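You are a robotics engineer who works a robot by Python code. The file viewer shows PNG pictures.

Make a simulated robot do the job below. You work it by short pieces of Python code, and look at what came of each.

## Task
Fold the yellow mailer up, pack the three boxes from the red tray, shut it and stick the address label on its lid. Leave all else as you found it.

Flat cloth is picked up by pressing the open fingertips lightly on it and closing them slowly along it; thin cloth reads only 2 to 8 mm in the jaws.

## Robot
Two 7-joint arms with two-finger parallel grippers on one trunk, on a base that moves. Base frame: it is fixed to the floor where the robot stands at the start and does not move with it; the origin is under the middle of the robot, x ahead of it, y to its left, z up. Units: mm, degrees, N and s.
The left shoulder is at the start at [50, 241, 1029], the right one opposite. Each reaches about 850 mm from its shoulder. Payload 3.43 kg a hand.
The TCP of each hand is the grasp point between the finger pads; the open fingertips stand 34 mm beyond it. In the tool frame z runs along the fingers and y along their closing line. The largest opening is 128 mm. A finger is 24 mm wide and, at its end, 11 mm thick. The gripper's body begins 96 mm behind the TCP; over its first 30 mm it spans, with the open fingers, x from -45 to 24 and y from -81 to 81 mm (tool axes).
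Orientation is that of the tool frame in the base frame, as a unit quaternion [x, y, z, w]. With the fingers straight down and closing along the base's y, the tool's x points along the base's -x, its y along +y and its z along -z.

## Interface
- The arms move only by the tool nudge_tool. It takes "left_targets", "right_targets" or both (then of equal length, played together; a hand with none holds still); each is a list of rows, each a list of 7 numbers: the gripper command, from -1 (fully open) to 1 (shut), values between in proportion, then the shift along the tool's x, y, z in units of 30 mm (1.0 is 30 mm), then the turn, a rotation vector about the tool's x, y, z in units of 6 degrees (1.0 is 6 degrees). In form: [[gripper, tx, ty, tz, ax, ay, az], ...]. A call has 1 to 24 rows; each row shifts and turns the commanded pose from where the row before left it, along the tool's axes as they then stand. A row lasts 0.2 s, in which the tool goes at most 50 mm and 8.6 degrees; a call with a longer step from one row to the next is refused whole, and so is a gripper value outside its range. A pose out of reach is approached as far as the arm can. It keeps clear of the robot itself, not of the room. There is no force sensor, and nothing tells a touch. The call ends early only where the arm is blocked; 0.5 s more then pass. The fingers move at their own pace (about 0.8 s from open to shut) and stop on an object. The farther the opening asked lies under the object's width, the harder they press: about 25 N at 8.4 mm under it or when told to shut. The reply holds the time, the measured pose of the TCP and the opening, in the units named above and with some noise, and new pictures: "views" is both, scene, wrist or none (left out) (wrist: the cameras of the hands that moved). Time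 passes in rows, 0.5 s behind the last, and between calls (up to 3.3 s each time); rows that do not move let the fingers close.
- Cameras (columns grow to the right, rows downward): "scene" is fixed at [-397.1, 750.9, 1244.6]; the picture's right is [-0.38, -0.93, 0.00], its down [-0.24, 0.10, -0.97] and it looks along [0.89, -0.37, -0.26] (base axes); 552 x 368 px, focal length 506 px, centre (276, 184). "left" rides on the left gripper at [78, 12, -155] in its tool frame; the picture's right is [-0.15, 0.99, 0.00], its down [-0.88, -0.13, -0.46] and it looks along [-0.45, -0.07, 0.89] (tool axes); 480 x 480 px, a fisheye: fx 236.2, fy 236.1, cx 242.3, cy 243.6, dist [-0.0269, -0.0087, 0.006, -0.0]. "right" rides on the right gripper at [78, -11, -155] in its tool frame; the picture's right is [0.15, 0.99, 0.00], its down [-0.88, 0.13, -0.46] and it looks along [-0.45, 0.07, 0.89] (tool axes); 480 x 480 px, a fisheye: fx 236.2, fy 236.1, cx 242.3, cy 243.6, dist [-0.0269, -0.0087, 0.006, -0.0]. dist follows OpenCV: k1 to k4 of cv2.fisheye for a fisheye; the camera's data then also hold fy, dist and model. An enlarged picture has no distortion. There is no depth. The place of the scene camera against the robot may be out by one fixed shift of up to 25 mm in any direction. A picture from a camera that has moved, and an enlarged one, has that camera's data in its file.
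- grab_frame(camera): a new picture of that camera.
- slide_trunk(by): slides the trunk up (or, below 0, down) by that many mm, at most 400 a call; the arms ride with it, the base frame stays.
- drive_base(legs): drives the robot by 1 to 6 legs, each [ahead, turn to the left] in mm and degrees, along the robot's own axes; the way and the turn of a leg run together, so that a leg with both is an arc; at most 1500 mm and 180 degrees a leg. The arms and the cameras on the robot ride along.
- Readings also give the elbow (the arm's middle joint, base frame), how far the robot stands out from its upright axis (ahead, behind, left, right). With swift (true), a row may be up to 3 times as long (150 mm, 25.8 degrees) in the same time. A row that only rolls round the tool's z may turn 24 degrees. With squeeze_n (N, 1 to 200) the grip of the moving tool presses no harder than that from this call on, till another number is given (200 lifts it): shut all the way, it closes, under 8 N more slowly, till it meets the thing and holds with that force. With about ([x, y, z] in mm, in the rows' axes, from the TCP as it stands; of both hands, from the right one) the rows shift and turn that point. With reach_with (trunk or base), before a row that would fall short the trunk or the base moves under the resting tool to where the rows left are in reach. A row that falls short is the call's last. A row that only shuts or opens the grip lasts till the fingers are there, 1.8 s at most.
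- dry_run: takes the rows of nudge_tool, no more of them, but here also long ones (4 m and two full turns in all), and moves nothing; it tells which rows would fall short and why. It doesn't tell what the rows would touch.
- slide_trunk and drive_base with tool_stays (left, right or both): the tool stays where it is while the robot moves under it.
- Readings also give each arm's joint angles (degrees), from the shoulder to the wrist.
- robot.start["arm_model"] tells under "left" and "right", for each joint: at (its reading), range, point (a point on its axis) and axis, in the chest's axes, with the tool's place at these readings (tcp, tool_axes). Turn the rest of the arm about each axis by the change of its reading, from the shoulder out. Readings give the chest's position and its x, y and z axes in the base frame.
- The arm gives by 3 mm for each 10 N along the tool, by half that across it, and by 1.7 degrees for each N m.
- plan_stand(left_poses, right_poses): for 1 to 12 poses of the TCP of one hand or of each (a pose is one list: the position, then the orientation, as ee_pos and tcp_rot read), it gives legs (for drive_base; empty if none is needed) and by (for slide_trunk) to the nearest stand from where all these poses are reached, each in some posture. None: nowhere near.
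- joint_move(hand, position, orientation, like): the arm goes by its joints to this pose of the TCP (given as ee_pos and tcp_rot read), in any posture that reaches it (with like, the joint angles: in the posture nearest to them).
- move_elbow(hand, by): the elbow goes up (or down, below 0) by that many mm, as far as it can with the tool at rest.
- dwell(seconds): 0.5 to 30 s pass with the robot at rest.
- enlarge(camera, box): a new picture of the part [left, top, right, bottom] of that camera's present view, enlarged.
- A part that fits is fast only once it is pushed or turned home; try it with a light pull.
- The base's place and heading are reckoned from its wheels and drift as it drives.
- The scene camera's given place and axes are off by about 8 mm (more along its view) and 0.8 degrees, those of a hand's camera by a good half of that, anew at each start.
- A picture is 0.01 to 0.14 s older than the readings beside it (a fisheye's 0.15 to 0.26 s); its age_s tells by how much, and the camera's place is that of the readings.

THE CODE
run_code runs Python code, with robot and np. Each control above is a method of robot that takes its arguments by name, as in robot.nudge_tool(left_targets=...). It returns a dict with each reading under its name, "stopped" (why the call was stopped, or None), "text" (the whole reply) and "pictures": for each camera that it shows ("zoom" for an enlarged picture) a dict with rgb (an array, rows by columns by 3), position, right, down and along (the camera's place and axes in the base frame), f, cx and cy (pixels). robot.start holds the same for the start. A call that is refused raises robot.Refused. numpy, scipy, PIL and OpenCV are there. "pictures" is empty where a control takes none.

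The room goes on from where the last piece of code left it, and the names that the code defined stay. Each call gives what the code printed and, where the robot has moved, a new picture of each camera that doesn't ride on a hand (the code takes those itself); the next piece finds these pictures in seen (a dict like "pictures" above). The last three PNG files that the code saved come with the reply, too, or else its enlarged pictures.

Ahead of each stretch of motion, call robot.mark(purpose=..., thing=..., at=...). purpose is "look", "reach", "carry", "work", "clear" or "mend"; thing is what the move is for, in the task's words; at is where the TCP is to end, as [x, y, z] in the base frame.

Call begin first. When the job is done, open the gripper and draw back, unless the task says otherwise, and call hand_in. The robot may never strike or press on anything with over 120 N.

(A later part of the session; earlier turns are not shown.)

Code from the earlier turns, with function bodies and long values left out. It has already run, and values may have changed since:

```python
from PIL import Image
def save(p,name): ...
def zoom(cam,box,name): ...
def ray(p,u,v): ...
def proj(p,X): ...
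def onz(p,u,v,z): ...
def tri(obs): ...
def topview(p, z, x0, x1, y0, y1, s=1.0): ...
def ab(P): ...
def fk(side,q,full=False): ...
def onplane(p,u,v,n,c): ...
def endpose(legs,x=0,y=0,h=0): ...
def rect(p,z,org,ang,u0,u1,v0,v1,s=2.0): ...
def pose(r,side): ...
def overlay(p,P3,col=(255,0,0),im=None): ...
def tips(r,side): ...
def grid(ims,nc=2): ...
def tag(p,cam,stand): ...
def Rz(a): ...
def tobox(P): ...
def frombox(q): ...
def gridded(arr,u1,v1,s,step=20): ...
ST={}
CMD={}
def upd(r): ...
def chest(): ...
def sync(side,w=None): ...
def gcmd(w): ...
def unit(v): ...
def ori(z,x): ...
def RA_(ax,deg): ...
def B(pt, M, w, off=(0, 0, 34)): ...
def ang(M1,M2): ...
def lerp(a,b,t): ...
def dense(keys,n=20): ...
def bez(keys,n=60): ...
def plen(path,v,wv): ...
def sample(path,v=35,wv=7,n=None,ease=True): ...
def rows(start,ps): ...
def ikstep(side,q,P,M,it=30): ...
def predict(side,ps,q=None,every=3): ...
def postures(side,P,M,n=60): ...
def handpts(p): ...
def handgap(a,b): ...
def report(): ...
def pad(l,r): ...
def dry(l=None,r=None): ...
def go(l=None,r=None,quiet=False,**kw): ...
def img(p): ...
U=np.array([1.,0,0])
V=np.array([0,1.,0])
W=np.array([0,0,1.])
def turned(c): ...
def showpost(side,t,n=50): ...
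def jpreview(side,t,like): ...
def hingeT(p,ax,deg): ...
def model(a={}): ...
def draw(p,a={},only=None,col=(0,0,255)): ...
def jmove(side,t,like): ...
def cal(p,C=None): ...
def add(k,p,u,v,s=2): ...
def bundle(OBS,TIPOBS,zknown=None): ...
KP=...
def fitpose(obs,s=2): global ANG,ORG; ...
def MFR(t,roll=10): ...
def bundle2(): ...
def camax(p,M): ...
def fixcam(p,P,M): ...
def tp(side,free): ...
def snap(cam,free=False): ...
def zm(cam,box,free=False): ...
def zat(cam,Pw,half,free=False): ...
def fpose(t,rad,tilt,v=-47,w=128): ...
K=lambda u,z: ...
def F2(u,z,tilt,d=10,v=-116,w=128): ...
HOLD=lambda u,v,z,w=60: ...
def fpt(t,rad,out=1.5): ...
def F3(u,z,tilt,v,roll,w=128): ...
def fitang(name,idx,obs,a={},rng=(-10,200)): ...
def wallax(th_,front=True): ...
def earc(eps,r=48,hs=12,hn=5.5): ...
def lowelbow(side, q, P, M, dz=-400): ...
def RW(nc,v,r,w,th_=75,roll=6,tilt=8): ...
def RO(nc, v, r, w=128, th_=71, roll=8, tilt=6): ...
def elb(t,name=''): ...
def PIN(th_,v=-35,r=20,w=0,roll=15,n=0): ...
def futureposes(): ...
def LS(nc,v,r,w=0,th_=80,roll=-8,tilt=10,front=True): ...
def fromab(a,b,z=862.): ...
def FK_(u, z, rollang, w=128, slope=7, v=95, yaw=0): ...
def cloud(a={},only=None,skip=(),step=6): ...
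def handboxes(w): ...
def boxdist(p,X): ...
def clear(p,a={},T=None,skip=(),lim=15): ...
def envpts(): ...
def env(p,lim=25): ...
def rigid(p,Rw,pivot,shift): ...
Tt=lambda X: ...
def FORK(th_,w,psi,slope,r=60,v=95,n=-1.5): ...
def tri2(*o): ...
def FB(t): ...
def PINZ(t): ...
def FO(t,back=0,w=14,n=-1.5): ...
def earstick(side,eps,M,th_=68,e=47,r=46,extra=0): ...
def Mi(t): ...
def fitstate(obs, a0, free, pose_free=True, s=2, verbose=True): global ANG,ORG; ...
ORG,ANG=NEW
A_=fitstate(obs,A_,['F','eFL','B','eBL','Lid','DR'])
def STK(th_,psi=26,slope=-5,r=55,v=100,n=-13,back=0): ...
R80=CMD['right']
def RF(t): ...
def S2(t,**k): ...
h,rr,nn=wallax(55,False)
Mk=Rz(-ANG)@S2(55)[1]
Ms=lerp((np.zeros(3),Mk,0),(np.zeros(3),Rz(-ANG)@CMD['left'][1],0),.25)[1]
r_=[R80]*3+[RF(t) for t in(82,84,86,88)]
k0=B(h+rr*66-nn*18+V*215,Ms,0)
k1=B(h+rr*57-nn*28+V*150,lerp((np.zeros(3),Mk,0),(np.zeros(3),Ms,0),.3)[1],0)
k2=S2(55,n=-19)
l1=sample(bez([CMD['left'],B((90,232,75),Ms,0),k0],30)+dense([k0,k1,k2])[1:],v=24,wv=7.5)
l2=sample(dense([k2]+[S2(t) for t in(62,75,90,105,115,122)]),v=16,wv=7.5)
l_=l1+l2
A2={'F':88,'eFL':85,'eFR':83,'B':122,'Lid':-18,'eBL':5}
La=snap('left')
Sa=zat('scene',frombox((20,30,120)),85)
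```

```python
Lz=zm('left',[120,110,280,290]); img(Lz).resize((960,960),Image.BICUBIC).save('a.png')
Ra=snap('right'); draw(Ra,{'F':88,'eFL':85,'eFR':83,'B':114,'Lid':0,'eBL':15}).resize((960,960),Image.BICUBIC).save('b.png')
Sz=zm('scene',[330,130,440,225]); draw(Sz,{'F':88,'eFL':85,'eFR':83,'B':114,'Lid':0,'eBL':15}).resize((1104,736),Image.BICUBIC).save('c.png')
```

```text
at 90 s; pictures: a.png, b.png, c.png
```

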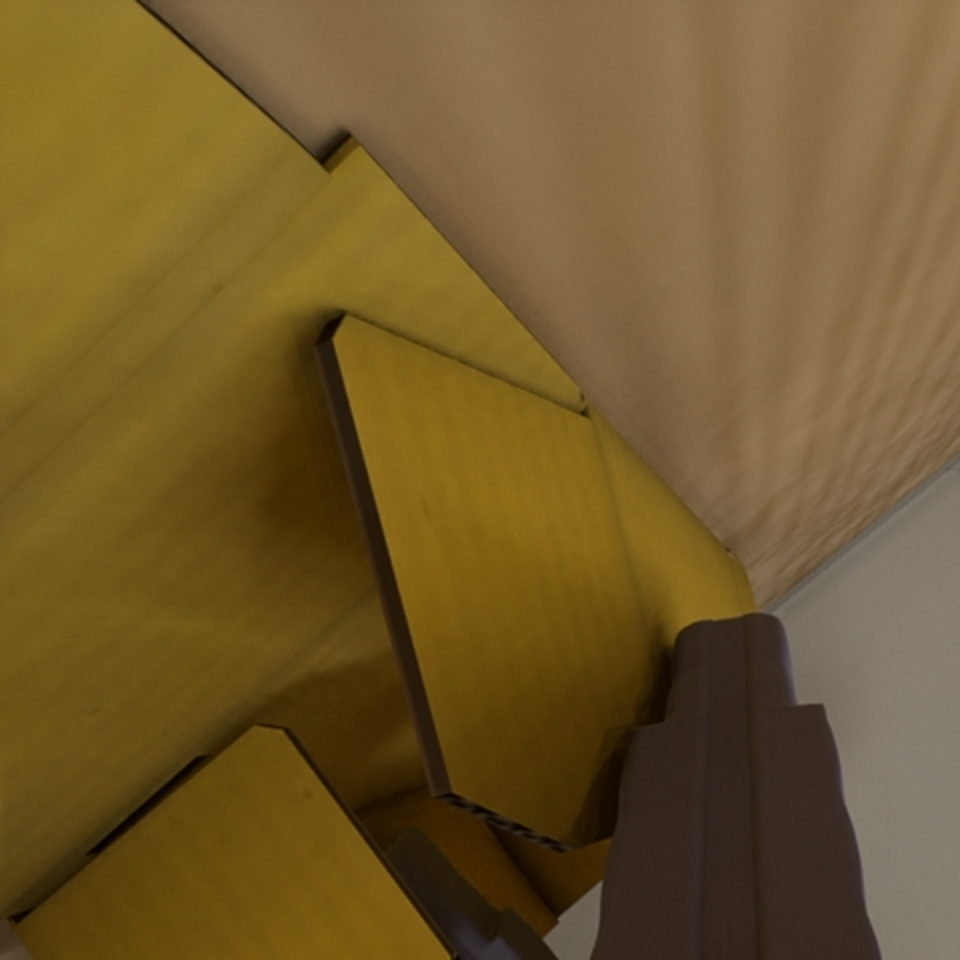

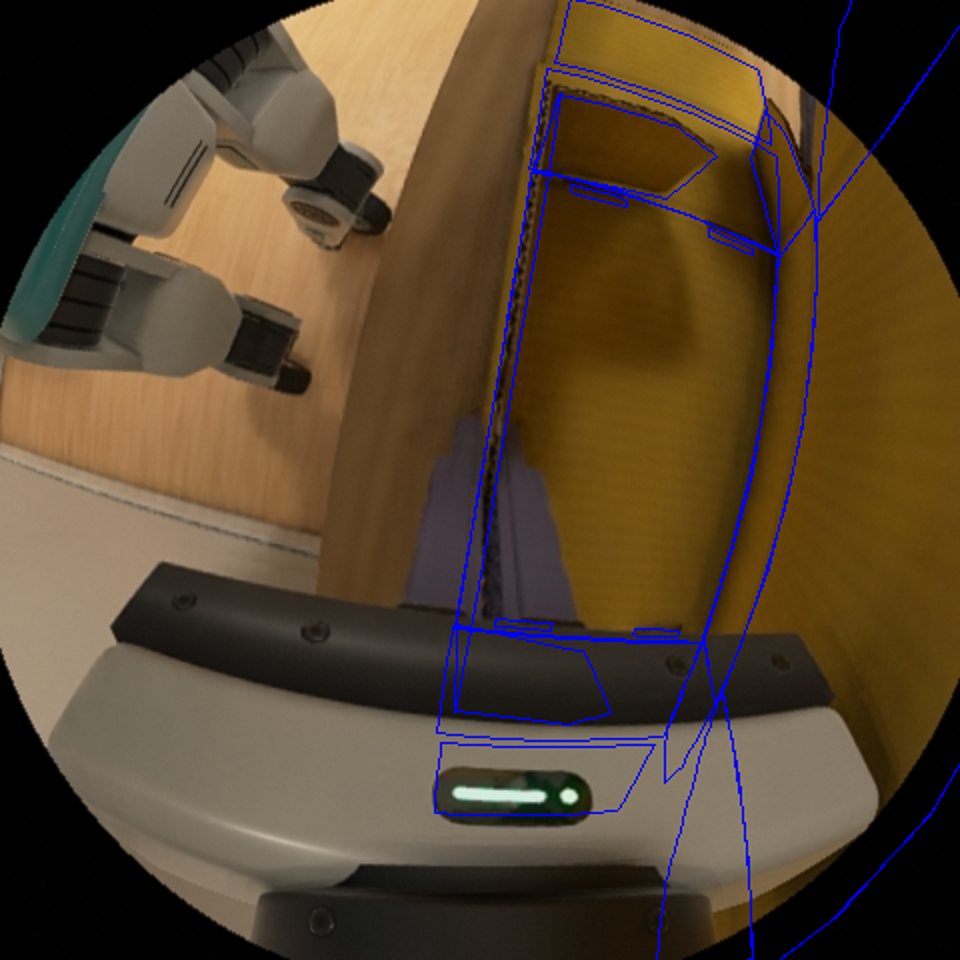

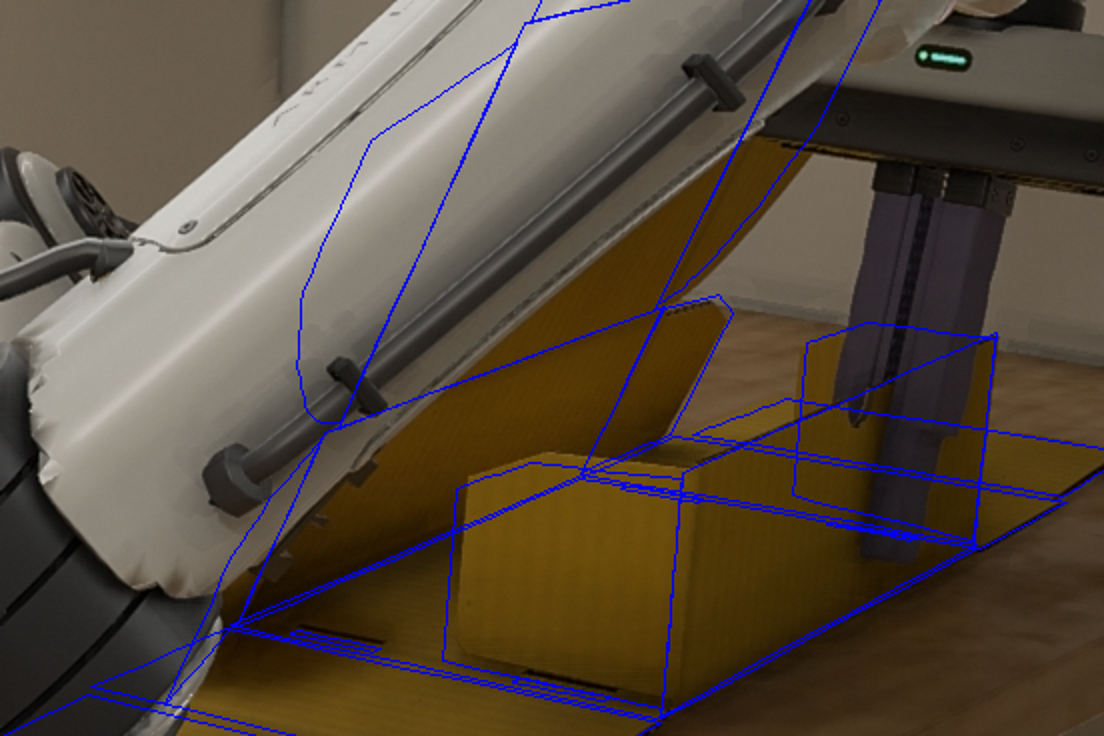

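```python
def S3(t,**k): return STK(t,psi=25,slope=-11,r=54,n=-12.5,**k)
print([ (t,env(S3(t),15),clear(S3(t),{'F':88,'eFL':85,'B':t,'Lid':l,'eBL':0},skip=('B',))) for t,l in[(118,-5),(128,-20),(138,-30)]])
go(l=[lerp(CMD['left'],S3(117),.5),S3(117),S3(120),S3(124),S3(127)])
A2={'F':88,'eFL':85,'eFR':83,'B':126,'Lid':-18,'eBL':0}
La=snap('left'); draw(La,A2).resize((960,960),Image.BICUBIC).save('a.png')
Sz=zm('scene',[330,130,440,225]); draw(Sz,A2).resize((1104,736),Image.BICUBIC).save('c.png')
```

```text
[(118, [], ['Lid/f- 7', 'eBL/f-thick 3', 'DL/f-thick 5']), (128, [], ['Lid/f- 7', 'eBL/f-thick 3', 'DL/f-thick 5']), (138, [], ['Lid/f- 7', 'eBL/f-thick 3', 'DL/f-thick 4'])]
left tcp box [ 51.97 130.08  70.47] off [ 1.29 -0.17  3.15] rot off [-0.65 -0.42  0.39] w 0.0 q [ 22  49 -40 111  89 -38 -80] elbow ab [ 430.  282. 1028.]
right tcp box [-80.74 -30.49  53.17] off [-2.31 -0.91 -0.15] rot off [-0.47  0.17  0.53] w 2.7 q [  46   36  -53  116 -110   98  -43] elbow ab [ 333. -597. 1052.]
t 91.4 chest [226.4, -49.2, 1218.3]
at 91 s; pictures: scene, a.png, c.png
```

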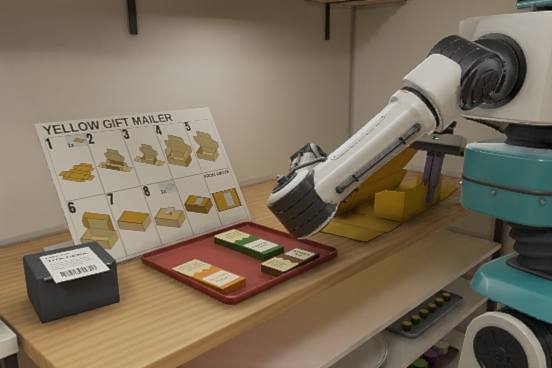

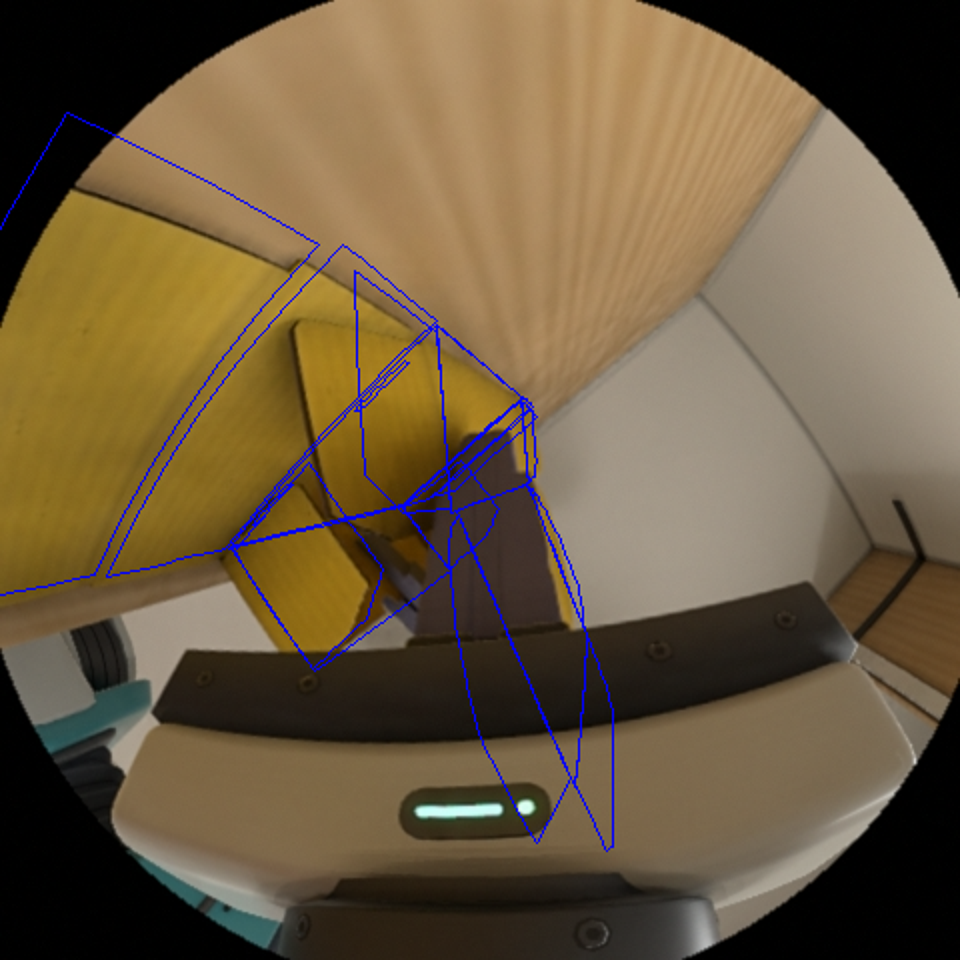

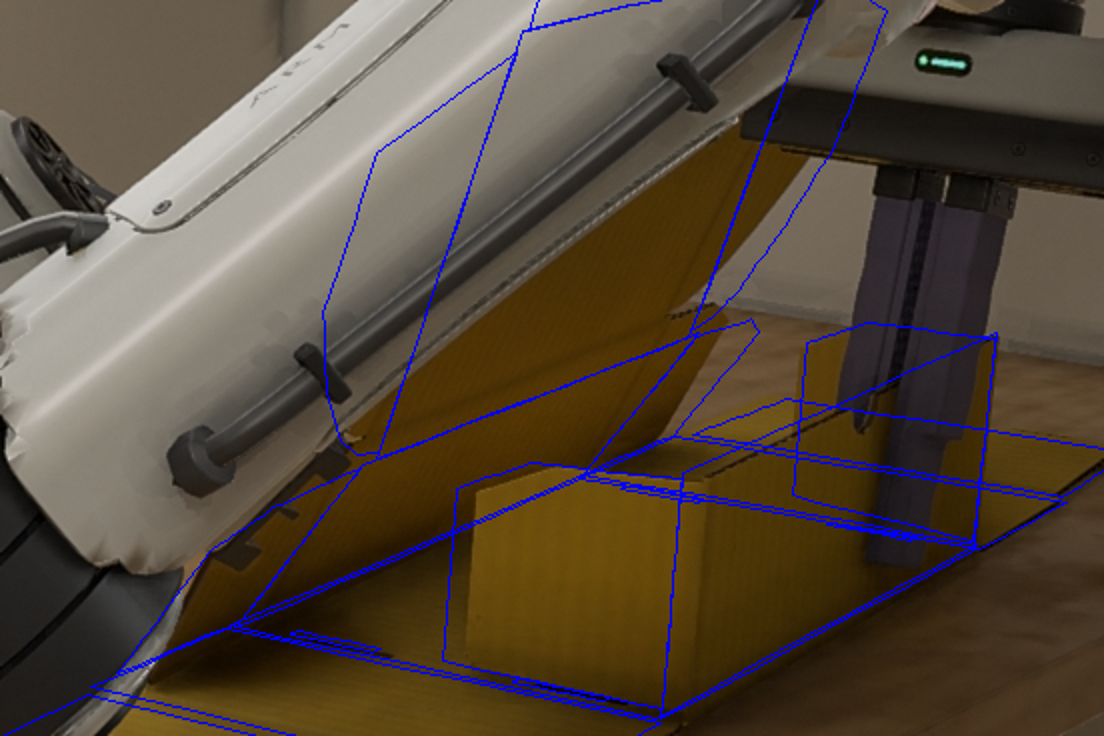

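```python
go(r=[RF(85),RF(81),RF(78),RF(77)])
A2={'F':77,'eFL':85,'eFR':83,'B':126,'Lid':-10,'eBL':0}
La=snap('left'); draw(La,A2).resize((960,960),Image.BICUBIC).save('a.png')
Sz=zm('scene',[330,130,440,225]); draw(Sz,A2).resize((1104,736),Image.BICUBIC).save('c.png')
```

```text
left tcp box [ 51.78 130.98  69.97] off [1.11 0.73 2.65] rot off [-0.3  -0.32  0.17] w 0.0 q [ 22  49 -41 111  90 -38 -80] elbow ab [ 428.  282. 1027.]
right tcp box [-90.41 -30.39  53.17] off [-2.13 -0.81  1.17] rot off [-0.02  0.34  0.56] w 2.4 q [  40   43  -52  127 -118   90  -42] elbow ab [ 298. -620. 1045.]
t 92.5 chest [226.5, -49.3, 1218.4]
at 92 s; pictures: scene, a.png, c.png
```

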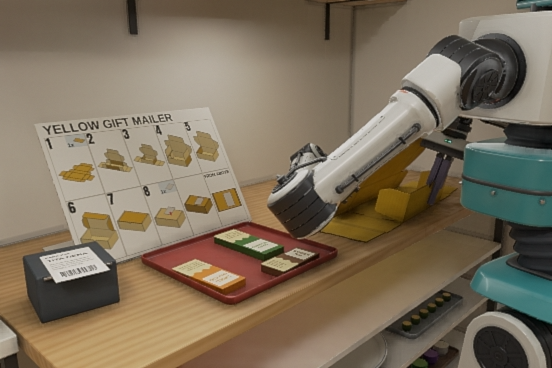

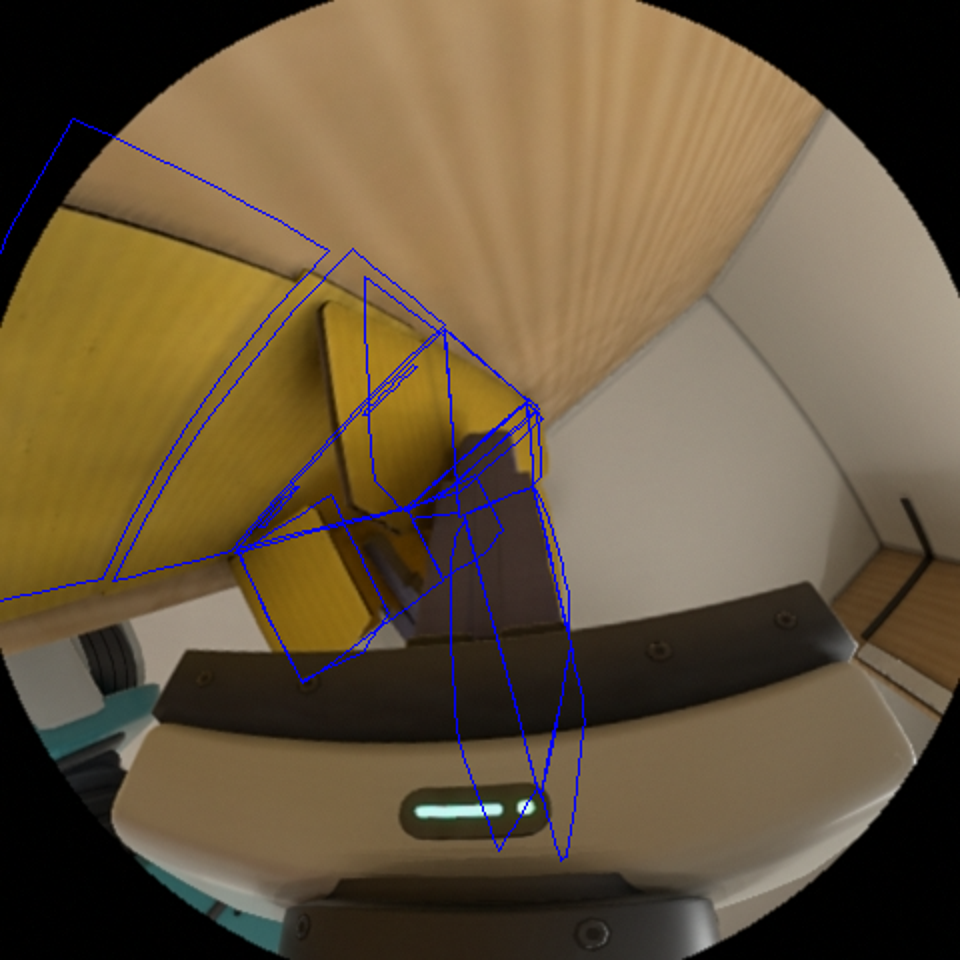

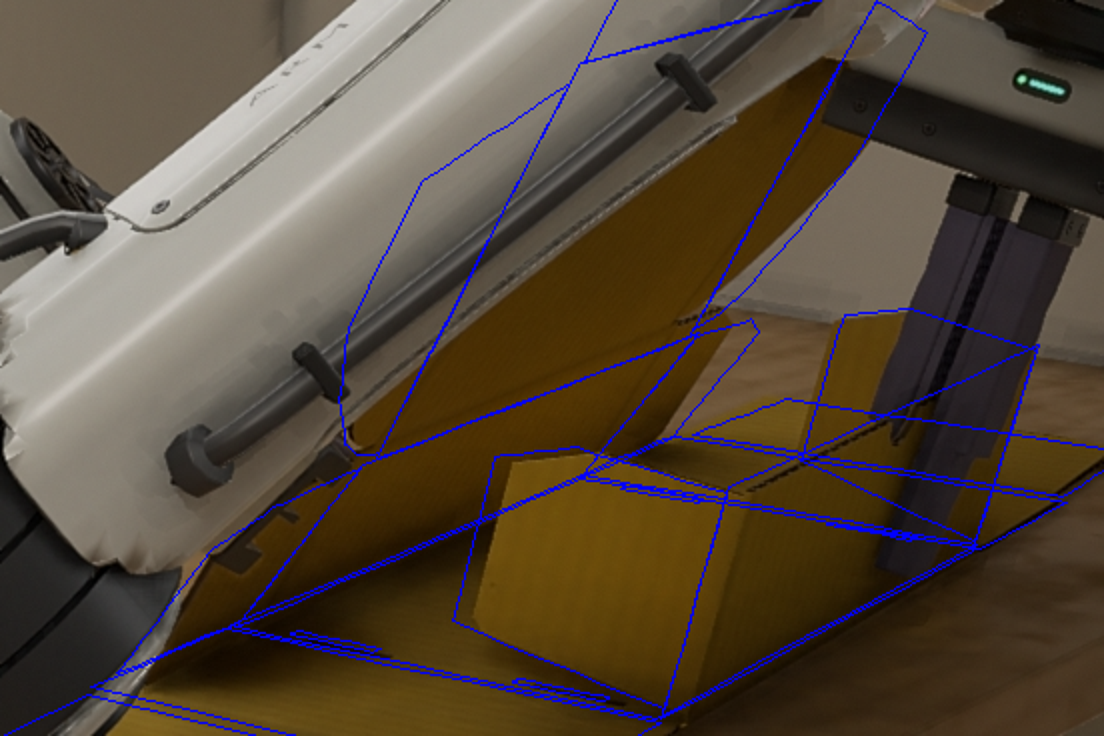

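```python
import inspect
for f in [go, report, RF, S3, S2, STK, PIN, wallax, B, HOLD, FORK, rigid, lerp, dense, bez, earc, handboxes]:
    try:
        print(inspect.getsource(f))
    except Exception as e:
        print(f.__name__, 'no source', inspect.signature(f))
Sa=snap('scene'); La=snap('left'); Ra=snap('right')
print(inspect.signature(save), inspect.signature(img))
Sz=zat('scene',frombox((40,60,80)),70)
img(Sz).save('s.png'); img(La).save('l.png'); img(Ra).save('r.png')
```

```text
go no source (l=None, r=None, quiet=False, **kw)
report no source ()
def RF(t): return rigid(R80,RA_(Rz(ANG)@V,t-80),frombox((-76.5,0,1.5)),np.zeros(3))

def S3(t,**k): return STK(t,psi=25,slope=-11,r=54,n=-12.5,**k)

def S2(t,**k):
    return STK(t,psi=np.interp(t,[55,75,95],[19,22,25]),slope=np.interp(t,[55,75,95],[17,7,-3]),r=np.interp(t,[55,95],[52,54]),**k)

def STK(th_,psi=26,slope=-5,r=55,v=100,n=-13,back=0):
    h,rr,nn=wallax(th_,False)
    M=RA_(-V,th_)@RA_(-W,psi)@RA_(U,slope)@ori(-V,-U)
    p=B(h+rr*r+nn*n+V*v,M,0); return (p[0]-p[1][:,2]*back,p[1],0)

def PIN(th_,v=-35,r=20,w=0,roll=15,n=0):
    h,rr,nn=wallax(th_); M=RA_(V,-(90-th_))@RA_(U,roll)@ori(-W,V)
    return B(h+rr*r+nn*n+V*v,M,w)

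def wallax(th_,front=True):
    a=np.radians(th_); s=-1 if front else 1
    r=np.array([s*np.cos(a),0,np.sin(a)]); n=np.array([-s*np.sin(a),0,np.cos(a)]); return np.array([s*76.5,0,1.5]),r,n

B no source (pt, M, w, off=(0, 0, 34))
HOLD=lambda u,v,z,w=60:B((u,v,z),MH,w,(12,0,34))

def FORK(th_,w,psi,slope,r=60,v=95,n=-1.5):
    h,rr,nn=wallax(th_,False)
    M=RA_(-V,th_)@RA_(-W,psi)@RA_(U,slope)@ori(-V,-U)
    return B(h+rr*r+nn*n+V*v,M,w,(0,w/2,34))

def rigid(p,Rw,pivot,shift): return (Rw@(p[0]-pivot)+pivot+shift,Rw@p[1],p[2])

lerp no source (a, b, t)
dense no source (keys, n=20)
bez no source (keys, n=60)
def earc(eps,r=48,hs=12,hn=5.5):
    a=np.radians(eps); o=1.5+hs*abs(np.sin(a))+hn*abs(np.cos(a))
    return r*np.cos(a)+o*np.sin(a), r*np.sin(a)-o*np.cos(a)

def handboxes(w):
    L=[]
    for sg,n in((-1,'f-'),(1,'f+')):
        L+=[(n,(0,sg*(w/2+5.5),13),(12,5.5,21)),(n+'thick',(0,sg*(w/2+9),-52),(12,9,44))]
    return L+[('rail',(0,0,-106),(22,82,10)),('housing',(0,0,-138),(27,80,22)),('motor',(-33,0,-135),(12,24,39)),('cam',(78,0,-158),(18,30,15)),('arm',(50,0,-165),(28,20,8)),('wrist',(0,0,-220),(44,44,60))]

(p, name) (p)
at 92 s; pictures: s.png, l.png, r.png
```

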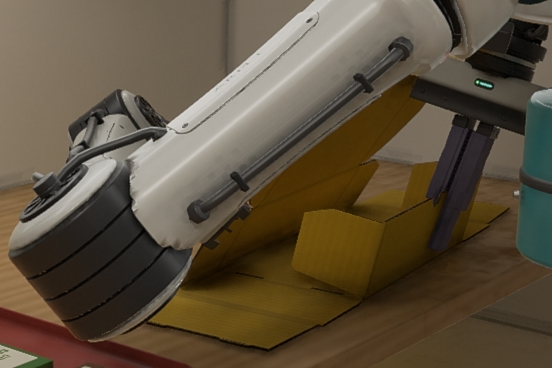

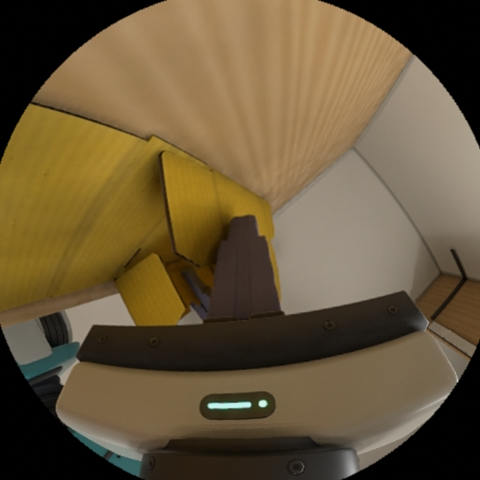

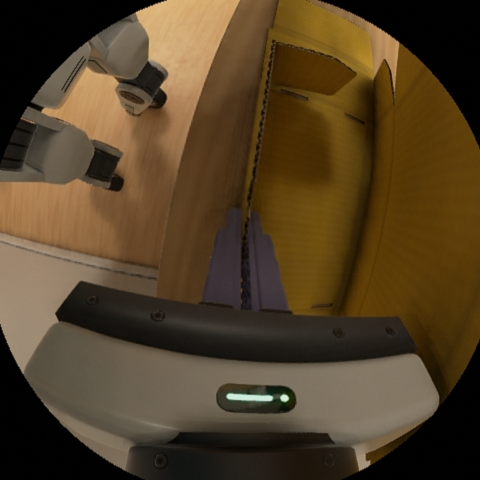

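```python
report()
print(ST.keys())
st={'F':77,'B':120,'Lid':5,'eFL':84,'eFR':84,'eBL':5}
im=draw(La,st,only=['B','eBL','OL','base','eFL']); im.save('l.png')
im=draw(Ra,st,only=['B','eBL','OL','base','eFL','Lid']); im.save('r.png')
img(Sa).save('s.png')
print(im.size)
```

```text
left tcp box [ 51.78 130.98  69.97] off [1.11 0.73 2.65] rot off [-0.3  -0.32  0.17] w 0.0 q [ 22  49 -41 111  90 -38 -80] elbow ab [ 428.  282. 1027.]
right tcp box [-90.41 -30.39  53.17] off [-2.13 -0.81  1.17] rot off [-0.02  0.34  0.56] w 2.4 q [  40   43  -52  127 -118   90  -42] elbow ab [ 298. -620. 1045.]
t 92.5 chest [226.5, -49.3, 1218.4]
dict_keys(['stopped', 'clock', 'left_ee_pos', 'left_tcp_rot', 'left_gripper_width', 'left_joint angles', 'left_elbow', 'right_ee_pos', 'right_tcp_rot', 'right_gripper_width', 'right_joint angles', 'right_elbow', 'trunk travel left (down, up)', 'robot x, y, heading', 'stands out', 'chest position', 'chest axes', 'stopped in leg 2', "left joints allow a turn about the tool's z of", "right joints allow a turn about the tool's z of"])
(480, 480)
at 92 s; pictures: l.png, r.png, s.png
```

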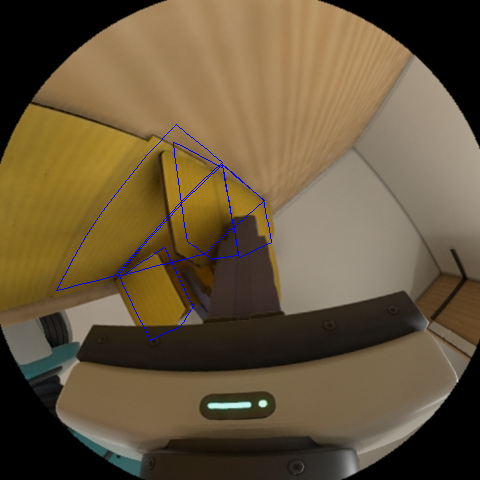

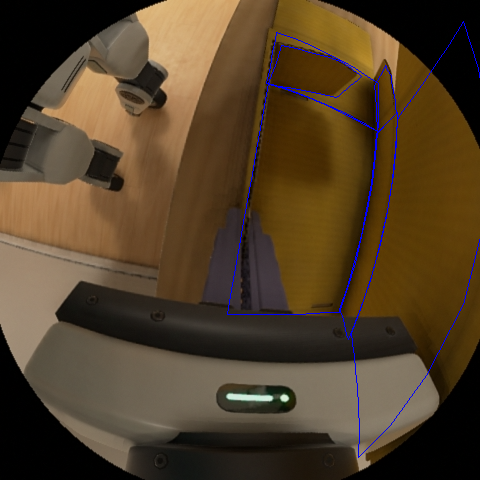

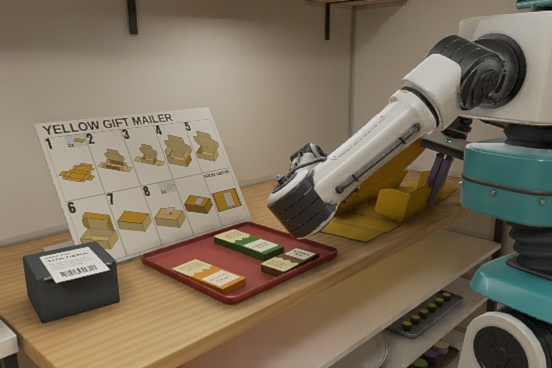

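```python
l=[S3(t) for t in np.linspace(127,137,6)[1:]]; r=[RF(t) for t in [74,71,70,69,69]]
print(predict('right',r)); print(predict('left',l))
for p in l[-1:]: print(env(p), clear(p,{'F':69,'B':133,'Lid':-15,'eFL':84,'eFR':84},skip=('B',)))
robot.mark(purpose='work',thing='back wall of the mailer',at=list(l[-1][0]))
go(l,r)
La=snap('left'); Ra=snap('right')
st={'F':69,'B':132,'Lid':-10,'eFL':84,'eFR':84,'eBL':3}
draw(La,st,only=['B','eBL','OL','base','eFL']).save('l.png')
draw(Ra,st,only=['B','eBL','OL','base','eFL','Lid']).save('r.png')
img(zat('scene',frombox((40,60,80)),70)).save('s.png')
```

```text
right 0 [  38   44  -52  129 -122   87  -42] err 0 elbow ab [ 286. -621. 1043.] wrist [ 463. -395. 1130.]
right 3 [  35   47  -52  133 -127   83  -41] err 0 elbow ab [ 267. -629. 1043.] wrist [ 440. -396. 1122.]
right 4 [  35   47  -52  133 -127   83  -41] err 0 elbow ab [ 267. -629. 1043.] wrist [ 440. -396. 1122.]
[  35.03   47.15  -52.2   133.48 -127.42   82.51  -41.34]
left 0 [ 22  49 -41 111  88 -37 -80] err 0 elbow ab [ 425.  285. 1028.] wrist [ 609.   47. 1030.]
left 3 [ 19  50 -41 114  83 -33 -82] err 0 elbow ab [ 416.  290. 1027.] wrist [ 592.   46. 1023.]
left 4 [ 18  51 -42 115  81 -31 -83] err 0 elbow ab [ 413.  291. 1026.] wrist [ 586.   46. 1021.]
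[ 18.17  50.54 -41.5  114.83  80.97 -31.45 -82.56]
[] ['Lid/f- 5', 'eBL/f-thick -2', 'DL/f- 4']
left tcp box [ 39.67 130.39  65.57] off [0.03 0.14 3.73] rot off [-0.3  -0.83  0.49] w 0.0 q [ 18  51 -41 116  80 -31 -82] elbow ab [ 413.  290. 1026.]
right tcp box [-96.26 -29.19  50.07] off [-1.07  0.38  0.21] rot off [ 0.05 -0.15  0.47] w 2.4 q [  35   48  -52  134 -127   82  -42] elbow ab [ 267. -630. 1043.]
t 93.8 chest [226.4, -49.2, 1218.5]
at 94 s; pictures: scene, l.png, r.png, s.png
```

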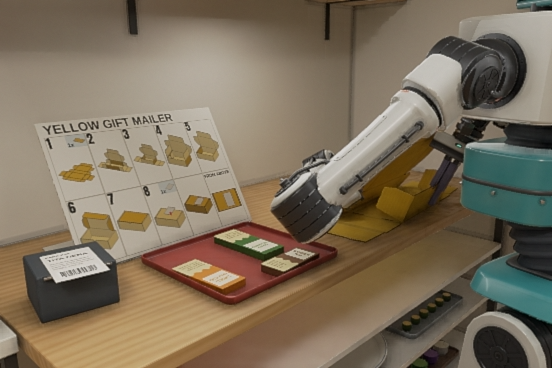

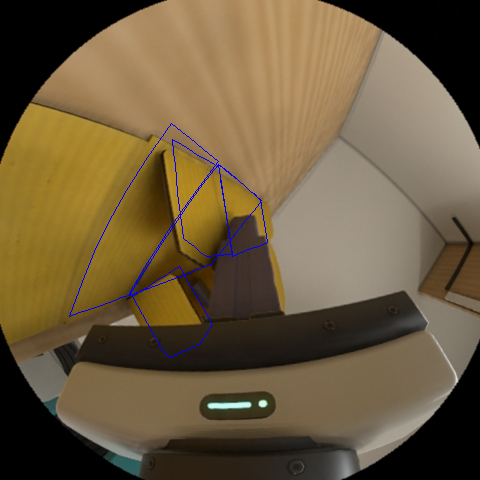

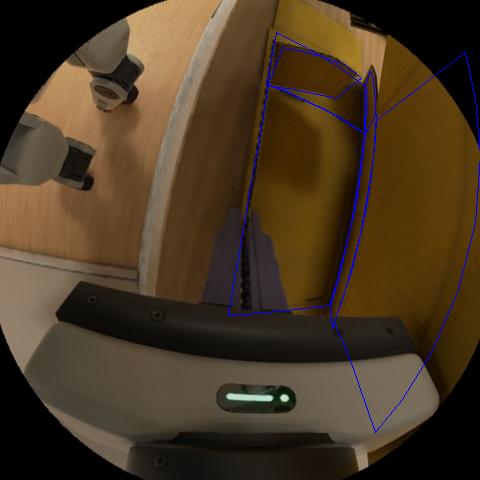

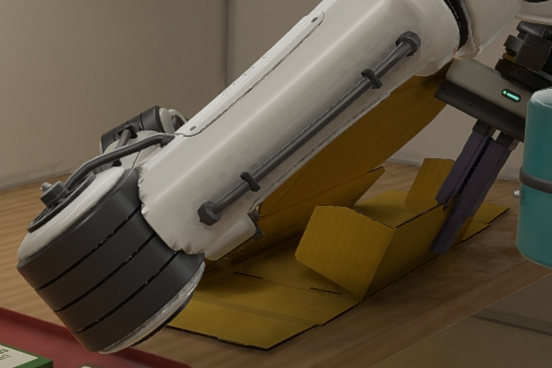

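```python
keys=[CMD['left'],S3(125),S3(110),lerp(S3(95),S2(95),0.5),S2(82),S2(72),S2(62)]
path=dense(keys)
l=sample(path,v=22,wv=8)
print(len(l))
for p in l: print(np.round(tobox(p[0])),env(p))
r=[RF(t) for t in np.interp(np.arange(len(l)),[0,len(l)*0.35,len(l)-1],[69,72,80])]
print(predict('left',l))
```

```text
11
[ 44. 130.  64.] []
[ 53. 130.  68.] []
[ 62. 130.  70.] []
[ 71. 130.  72.] []
[ 80. 130.  71.] []
[ 88. 131.  71.] []
[ 93. 131.  68.] []
[ 99. 131.  64.] []
[105. 131.  60.] ['table 24']
[109. 131.  57.] ['table 23']
[111. 131.  55.] ['table 23']
left 0 [ 20  50 -41 113  85 -34 -82] err 0 elbow ab [ 419.  288. 1028.] wrist [ 598.   47. 1025.]
left 3 [ 30  45 -41 100 102 -50 -75] err 0 elbow ab [ 453.  263. 1029.] wrist [ 667.   51. 1038.]
left 6 [ 30  44 -41  93 108 -50 -61] err 0 elbow ab [ 457.  254. 1025.] wrist [ 686.   59. 1022.]
left 9 [ 30  44 -42  92 107 -45 -42] err 0 elbow ab [ 457.  254. 1025.] wrist [ 686.   59. 1010.]
left 10 [ 31  44 -43  92 107 -45 -40] err 0 elbow ab [ 458.  254. 1025.] wrist [ 686.   59. 1010.]
[ 30.58  43.76 -42.84  91.95 107.28 -44.83 -39.71]
at 94 s; pictures: none, as the robot has not moved
```

```python
robot.mark(purpose='work',thing='back wall of the mailer',at=list(l[-1][0]))
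go(l,r)
La=snap('left'); Ra=snap('right')
st={'F':80,'B':65,'Lid':15,'eFL':84,'eFR':84,'eBL':5}
def big(im,s=2): return im.resize((im.size[0]*s,im.size[1]*s),Image.LANCZOS)
big(draw(La,st,only=['B','eBL','OL','base','eFL','Lid','DL'])).save('l.png')
big(draw(Ra,st,only=['B','eBL','OL','base','eFL','Lid','DL'])).save('r.png')
Sz=zat('scene',frombox((40,60,100)),70); big(draw(Sz,st,only=['B','eBL','OL','IL','base','eFL','Lid','DL','T'])).save('s.png')
```

```text
left tcp box [111.86 130.    56.07] off [ 0.99 -1.05  0.71] rot off [-0.16 -0.04  0.17] w 0.0 q [ 30  44 -43  92 107 -44 -40] elbow ab [ 460.  251. 1025.]
right tcp box [-87.09 -29.14  54.47] off [-1.46  0.44  1.93] rot off [-0.15 -0.13  0.23] w 2.4 q [  42   41  -52  124 -116   92  -42] elbow ab [ 309. -611. 1045.]
t 96.5 chest [226.5, -49.1, 1218.4]
at 96 s; pictures: scene, l.png, r.png, s.png
```

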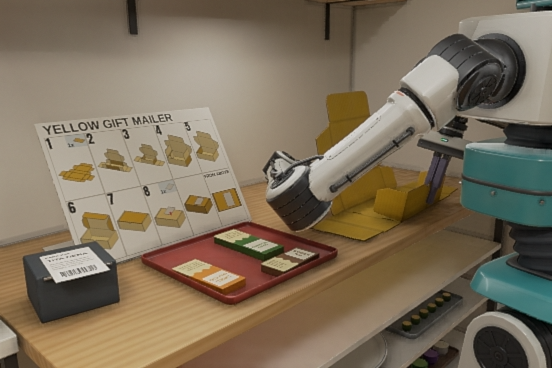

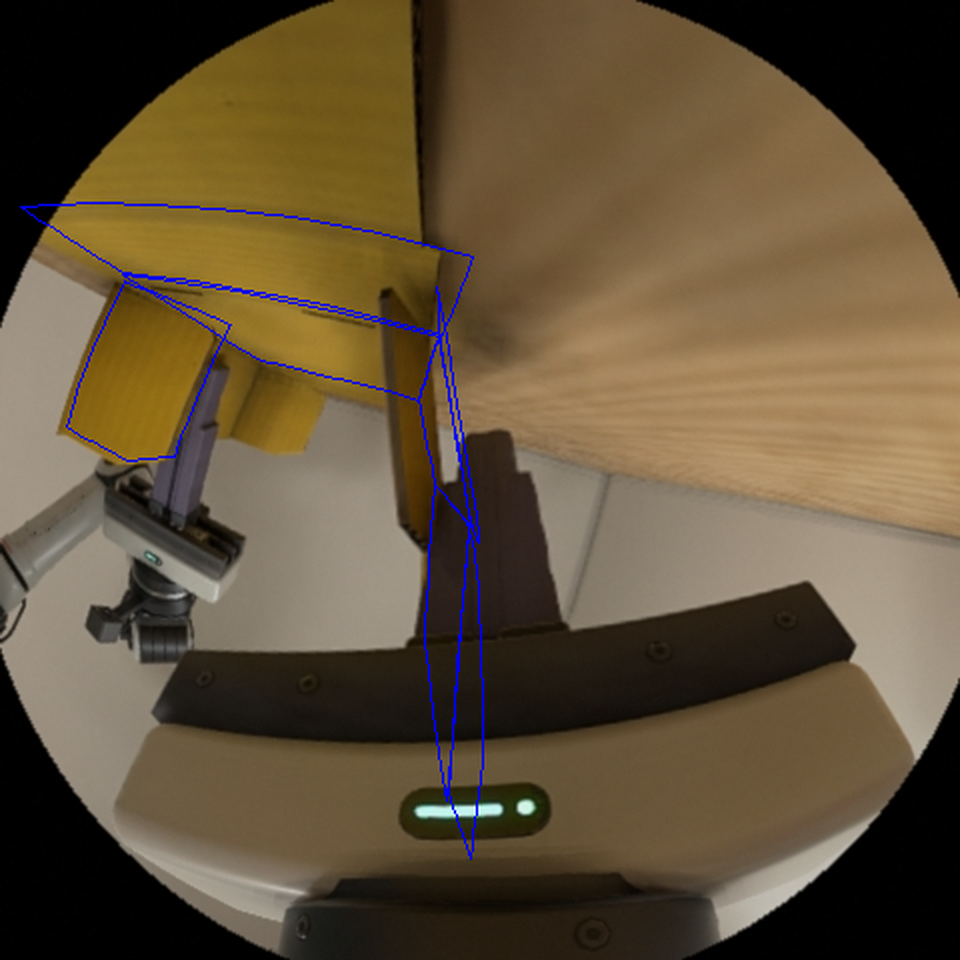

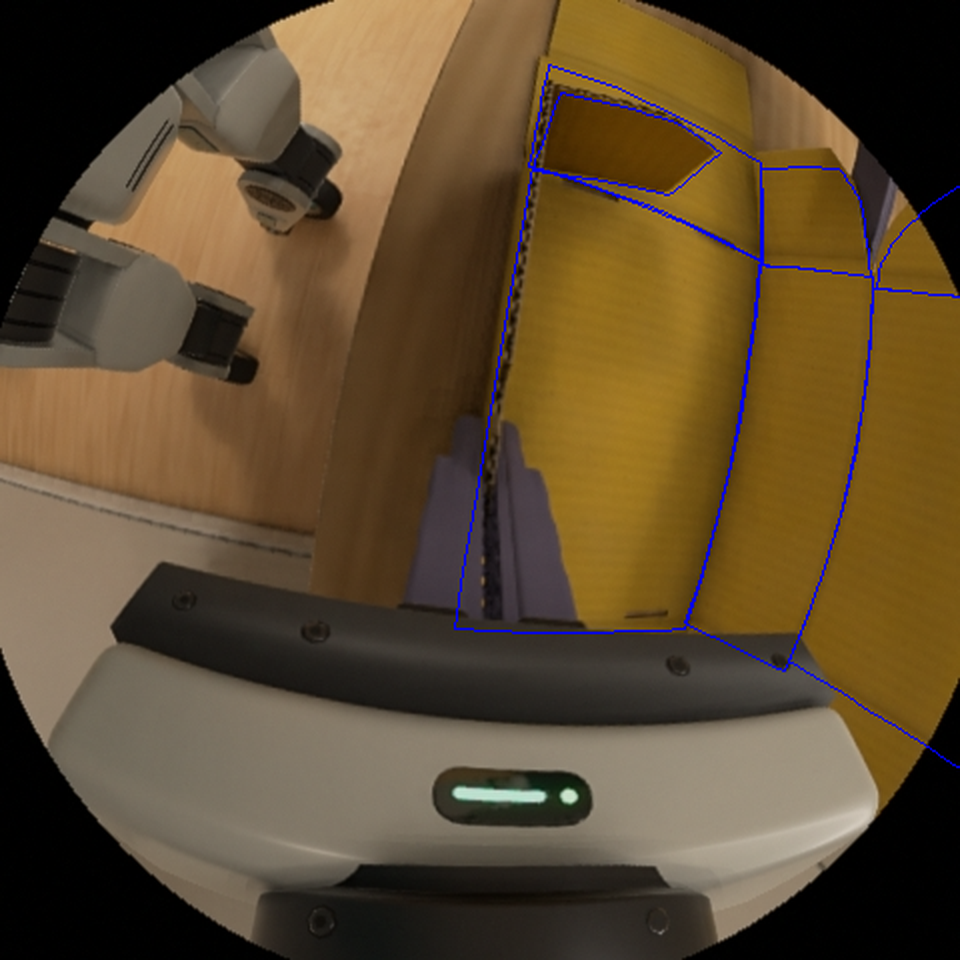

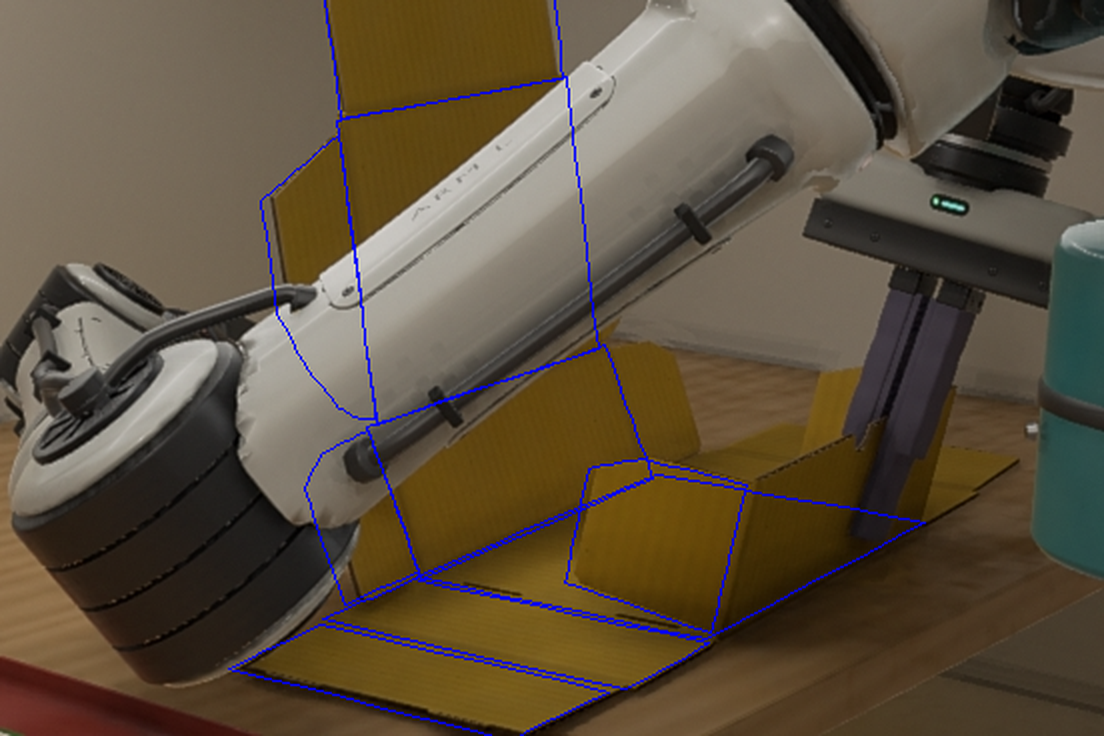

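```python
Lz=zm('left',[130,80,330,280]); Rz1=zm('right',[250,0,470,220])
print(Lz['rgb'].shape)
big(img(Lz)).save('l.png'); big(img(Rz1)).save('r.png')
Sz2=zat('scene',frombox((120,100,200)),60); big(draw(Sz2,st,only=['Lid','DL','T'])).save('s.png')
```

```text
(480, 480, 3)
at 96 s; pictures: l.png, r.png, s.png
```

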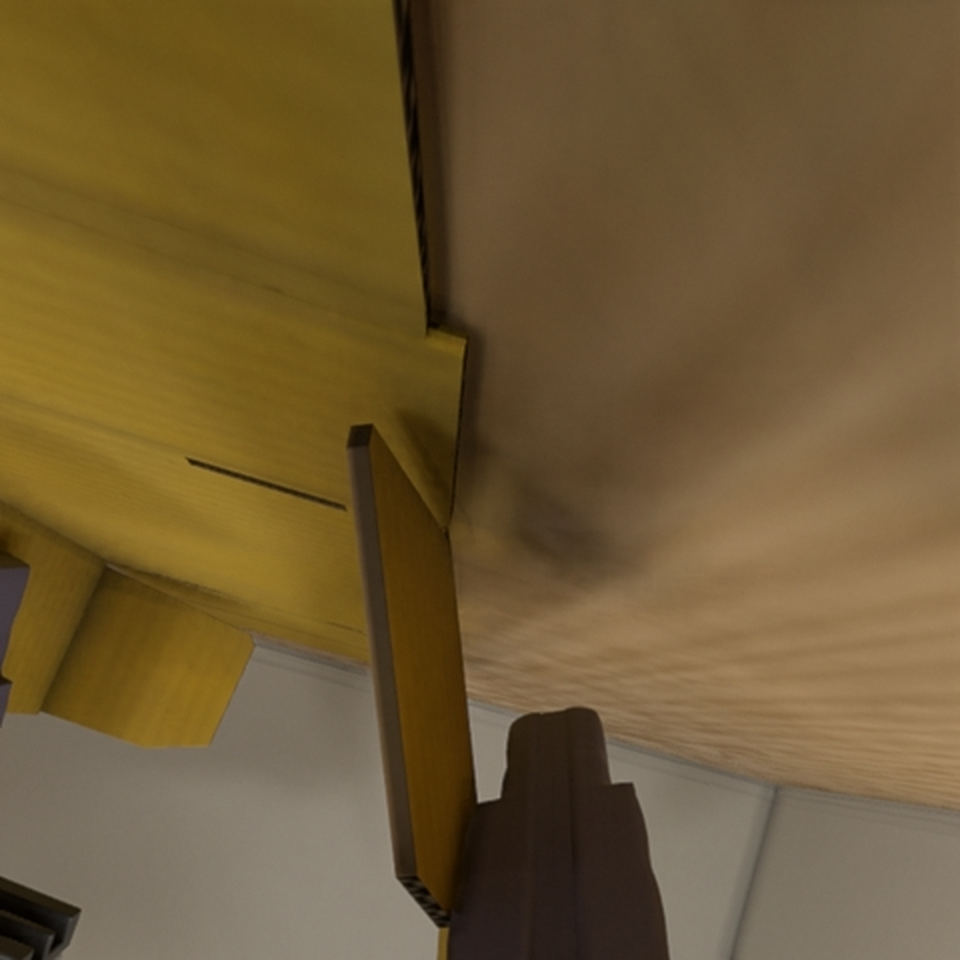

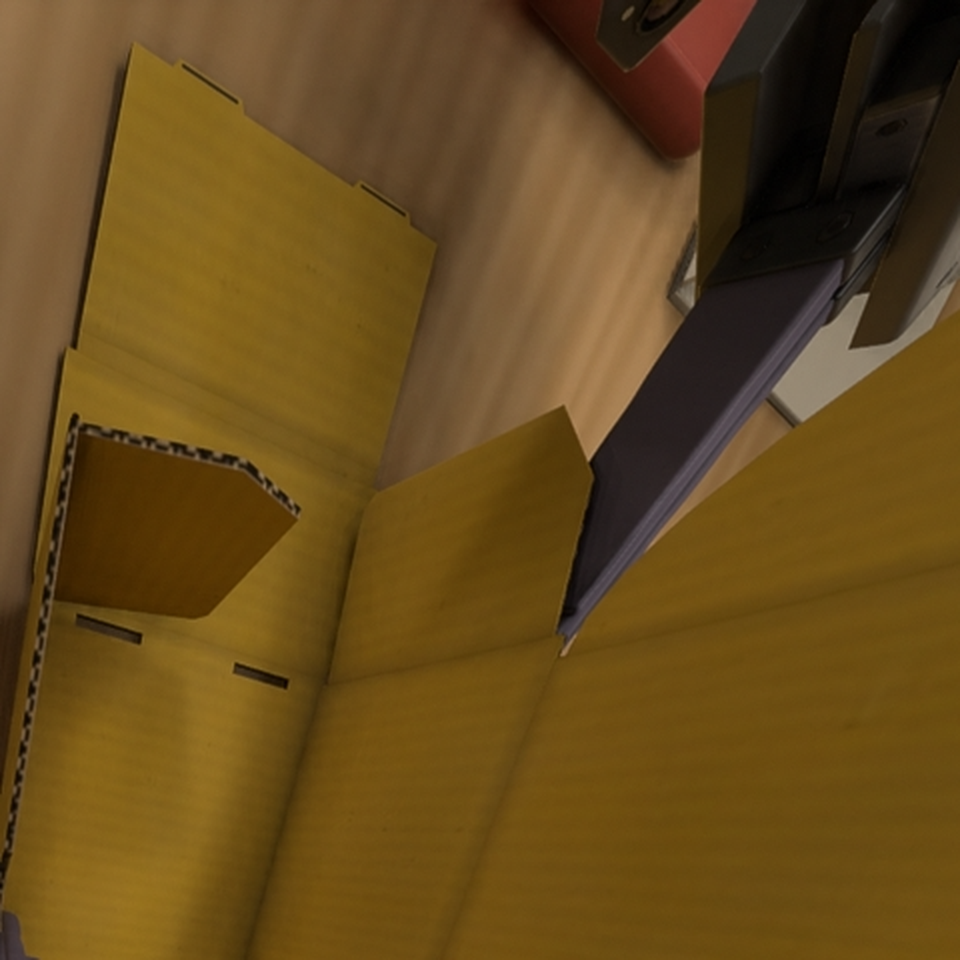

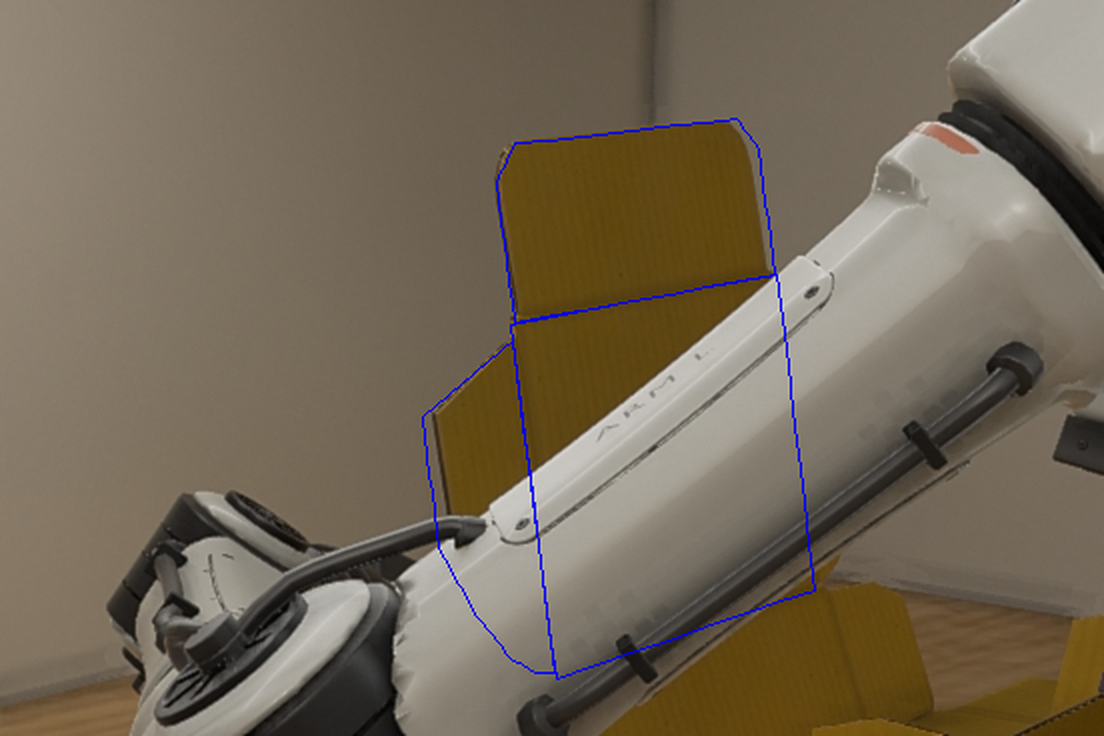

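```python
print({k:np.round(v,1) for k,v in KP.items()})
obs=[('OL',2,Lz,465,340),('eBL',1,Lz,361,426),('eBL',2,Lz,405,877),
     ('IL',1,Rz1,135,42),('IL',2,Rz1,437,245),('OL',1,Rz1,67,348),('eBL',1,Rz1,378,490),('eBL',2,Rz1,564,406),('eBL',4,Rz1,558,635),('eBL',0,Rz1,328,682),
     ('DL',5,Sz2,433,413),('Lid',2,Sz2,515,322),('Lid',1,Sz2,770,275)]
st=fitstate(obs,{'F':80,'B':65,'Lid':15,'eFL':84,'eFR':84,'eBL':10,'DL':0},['B','Lid','eBL','DL'])
```

```text
{'L1': array([-40.6, 114.6,   3. ]), 'L2': array([ 40.6, 114.6,   3. ]), 'R1': array([ -40.6, -114.6,    3. ]), 'R2': array([  40.6, -114.6,    3. ]), 'FwL': array([-154.6,  118. ,    3. ]), 'FwR': array([-154.6, -118. ,    3. ]), 'nL': array([-154.8,   11. ,    3. ]), 'nR': array([-154.8,  -11. ,    3. ]), 'SLstep': array([-78. , 200.4,   3. ]), 'SRstep': array([ -78. , -200.4,    3. ]), 'SLf': array([-70.7, 282.6,   3. ]), 'SRf': array([ -70.7, -282.6,    3. ]), 'SLb': array([ 70.7, 282.6,   3. ]), 'SRb': array([  70.7, -282.6,    3. ]), 'eFLb': array([-137. ,  190.5,    3. ]), 'eFRb': array([-137. , -190.5,    3. ]), 'eBLb': array([136.5, 190.6,   3. ]), 'eBRb': array([ 136.5, -190.6,    3. ]), 'dustLa': array([221.3, 179. ,   3. ]), 'dustRa': array([ 221.3, -179. ,    3. ]), 'SLstepB': array([ 78. , 200.4,   3. ]), 'SRstepB': array([  78. , -200.4,    3. ]), 'dustLb': array([274.4, 179. ,   3. ])}
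pose [671.14   1.81 862.  ] 29.82 ab [ 607.54 -285.18  862.  ] {'F': 80, 'B': 65.0, 'Lid': 16.5, 'eFL': 84, 'eFR': 84, 'eBL': 11.7, 'DL': 4.6} 
 res [ 4.3 -3.9 -0.2 -3.9  5.5 -0.3 -0.7 10.4 -8.1  5.7  1.8 -3.7 -7.9  0.7  3.3 -2.9 -1.3 -0.9  0.4 -2.   0.1  3.  -1.9  1.9  1.8  0.3]
at 96 s; pictures: none, as the robot has not moved
```

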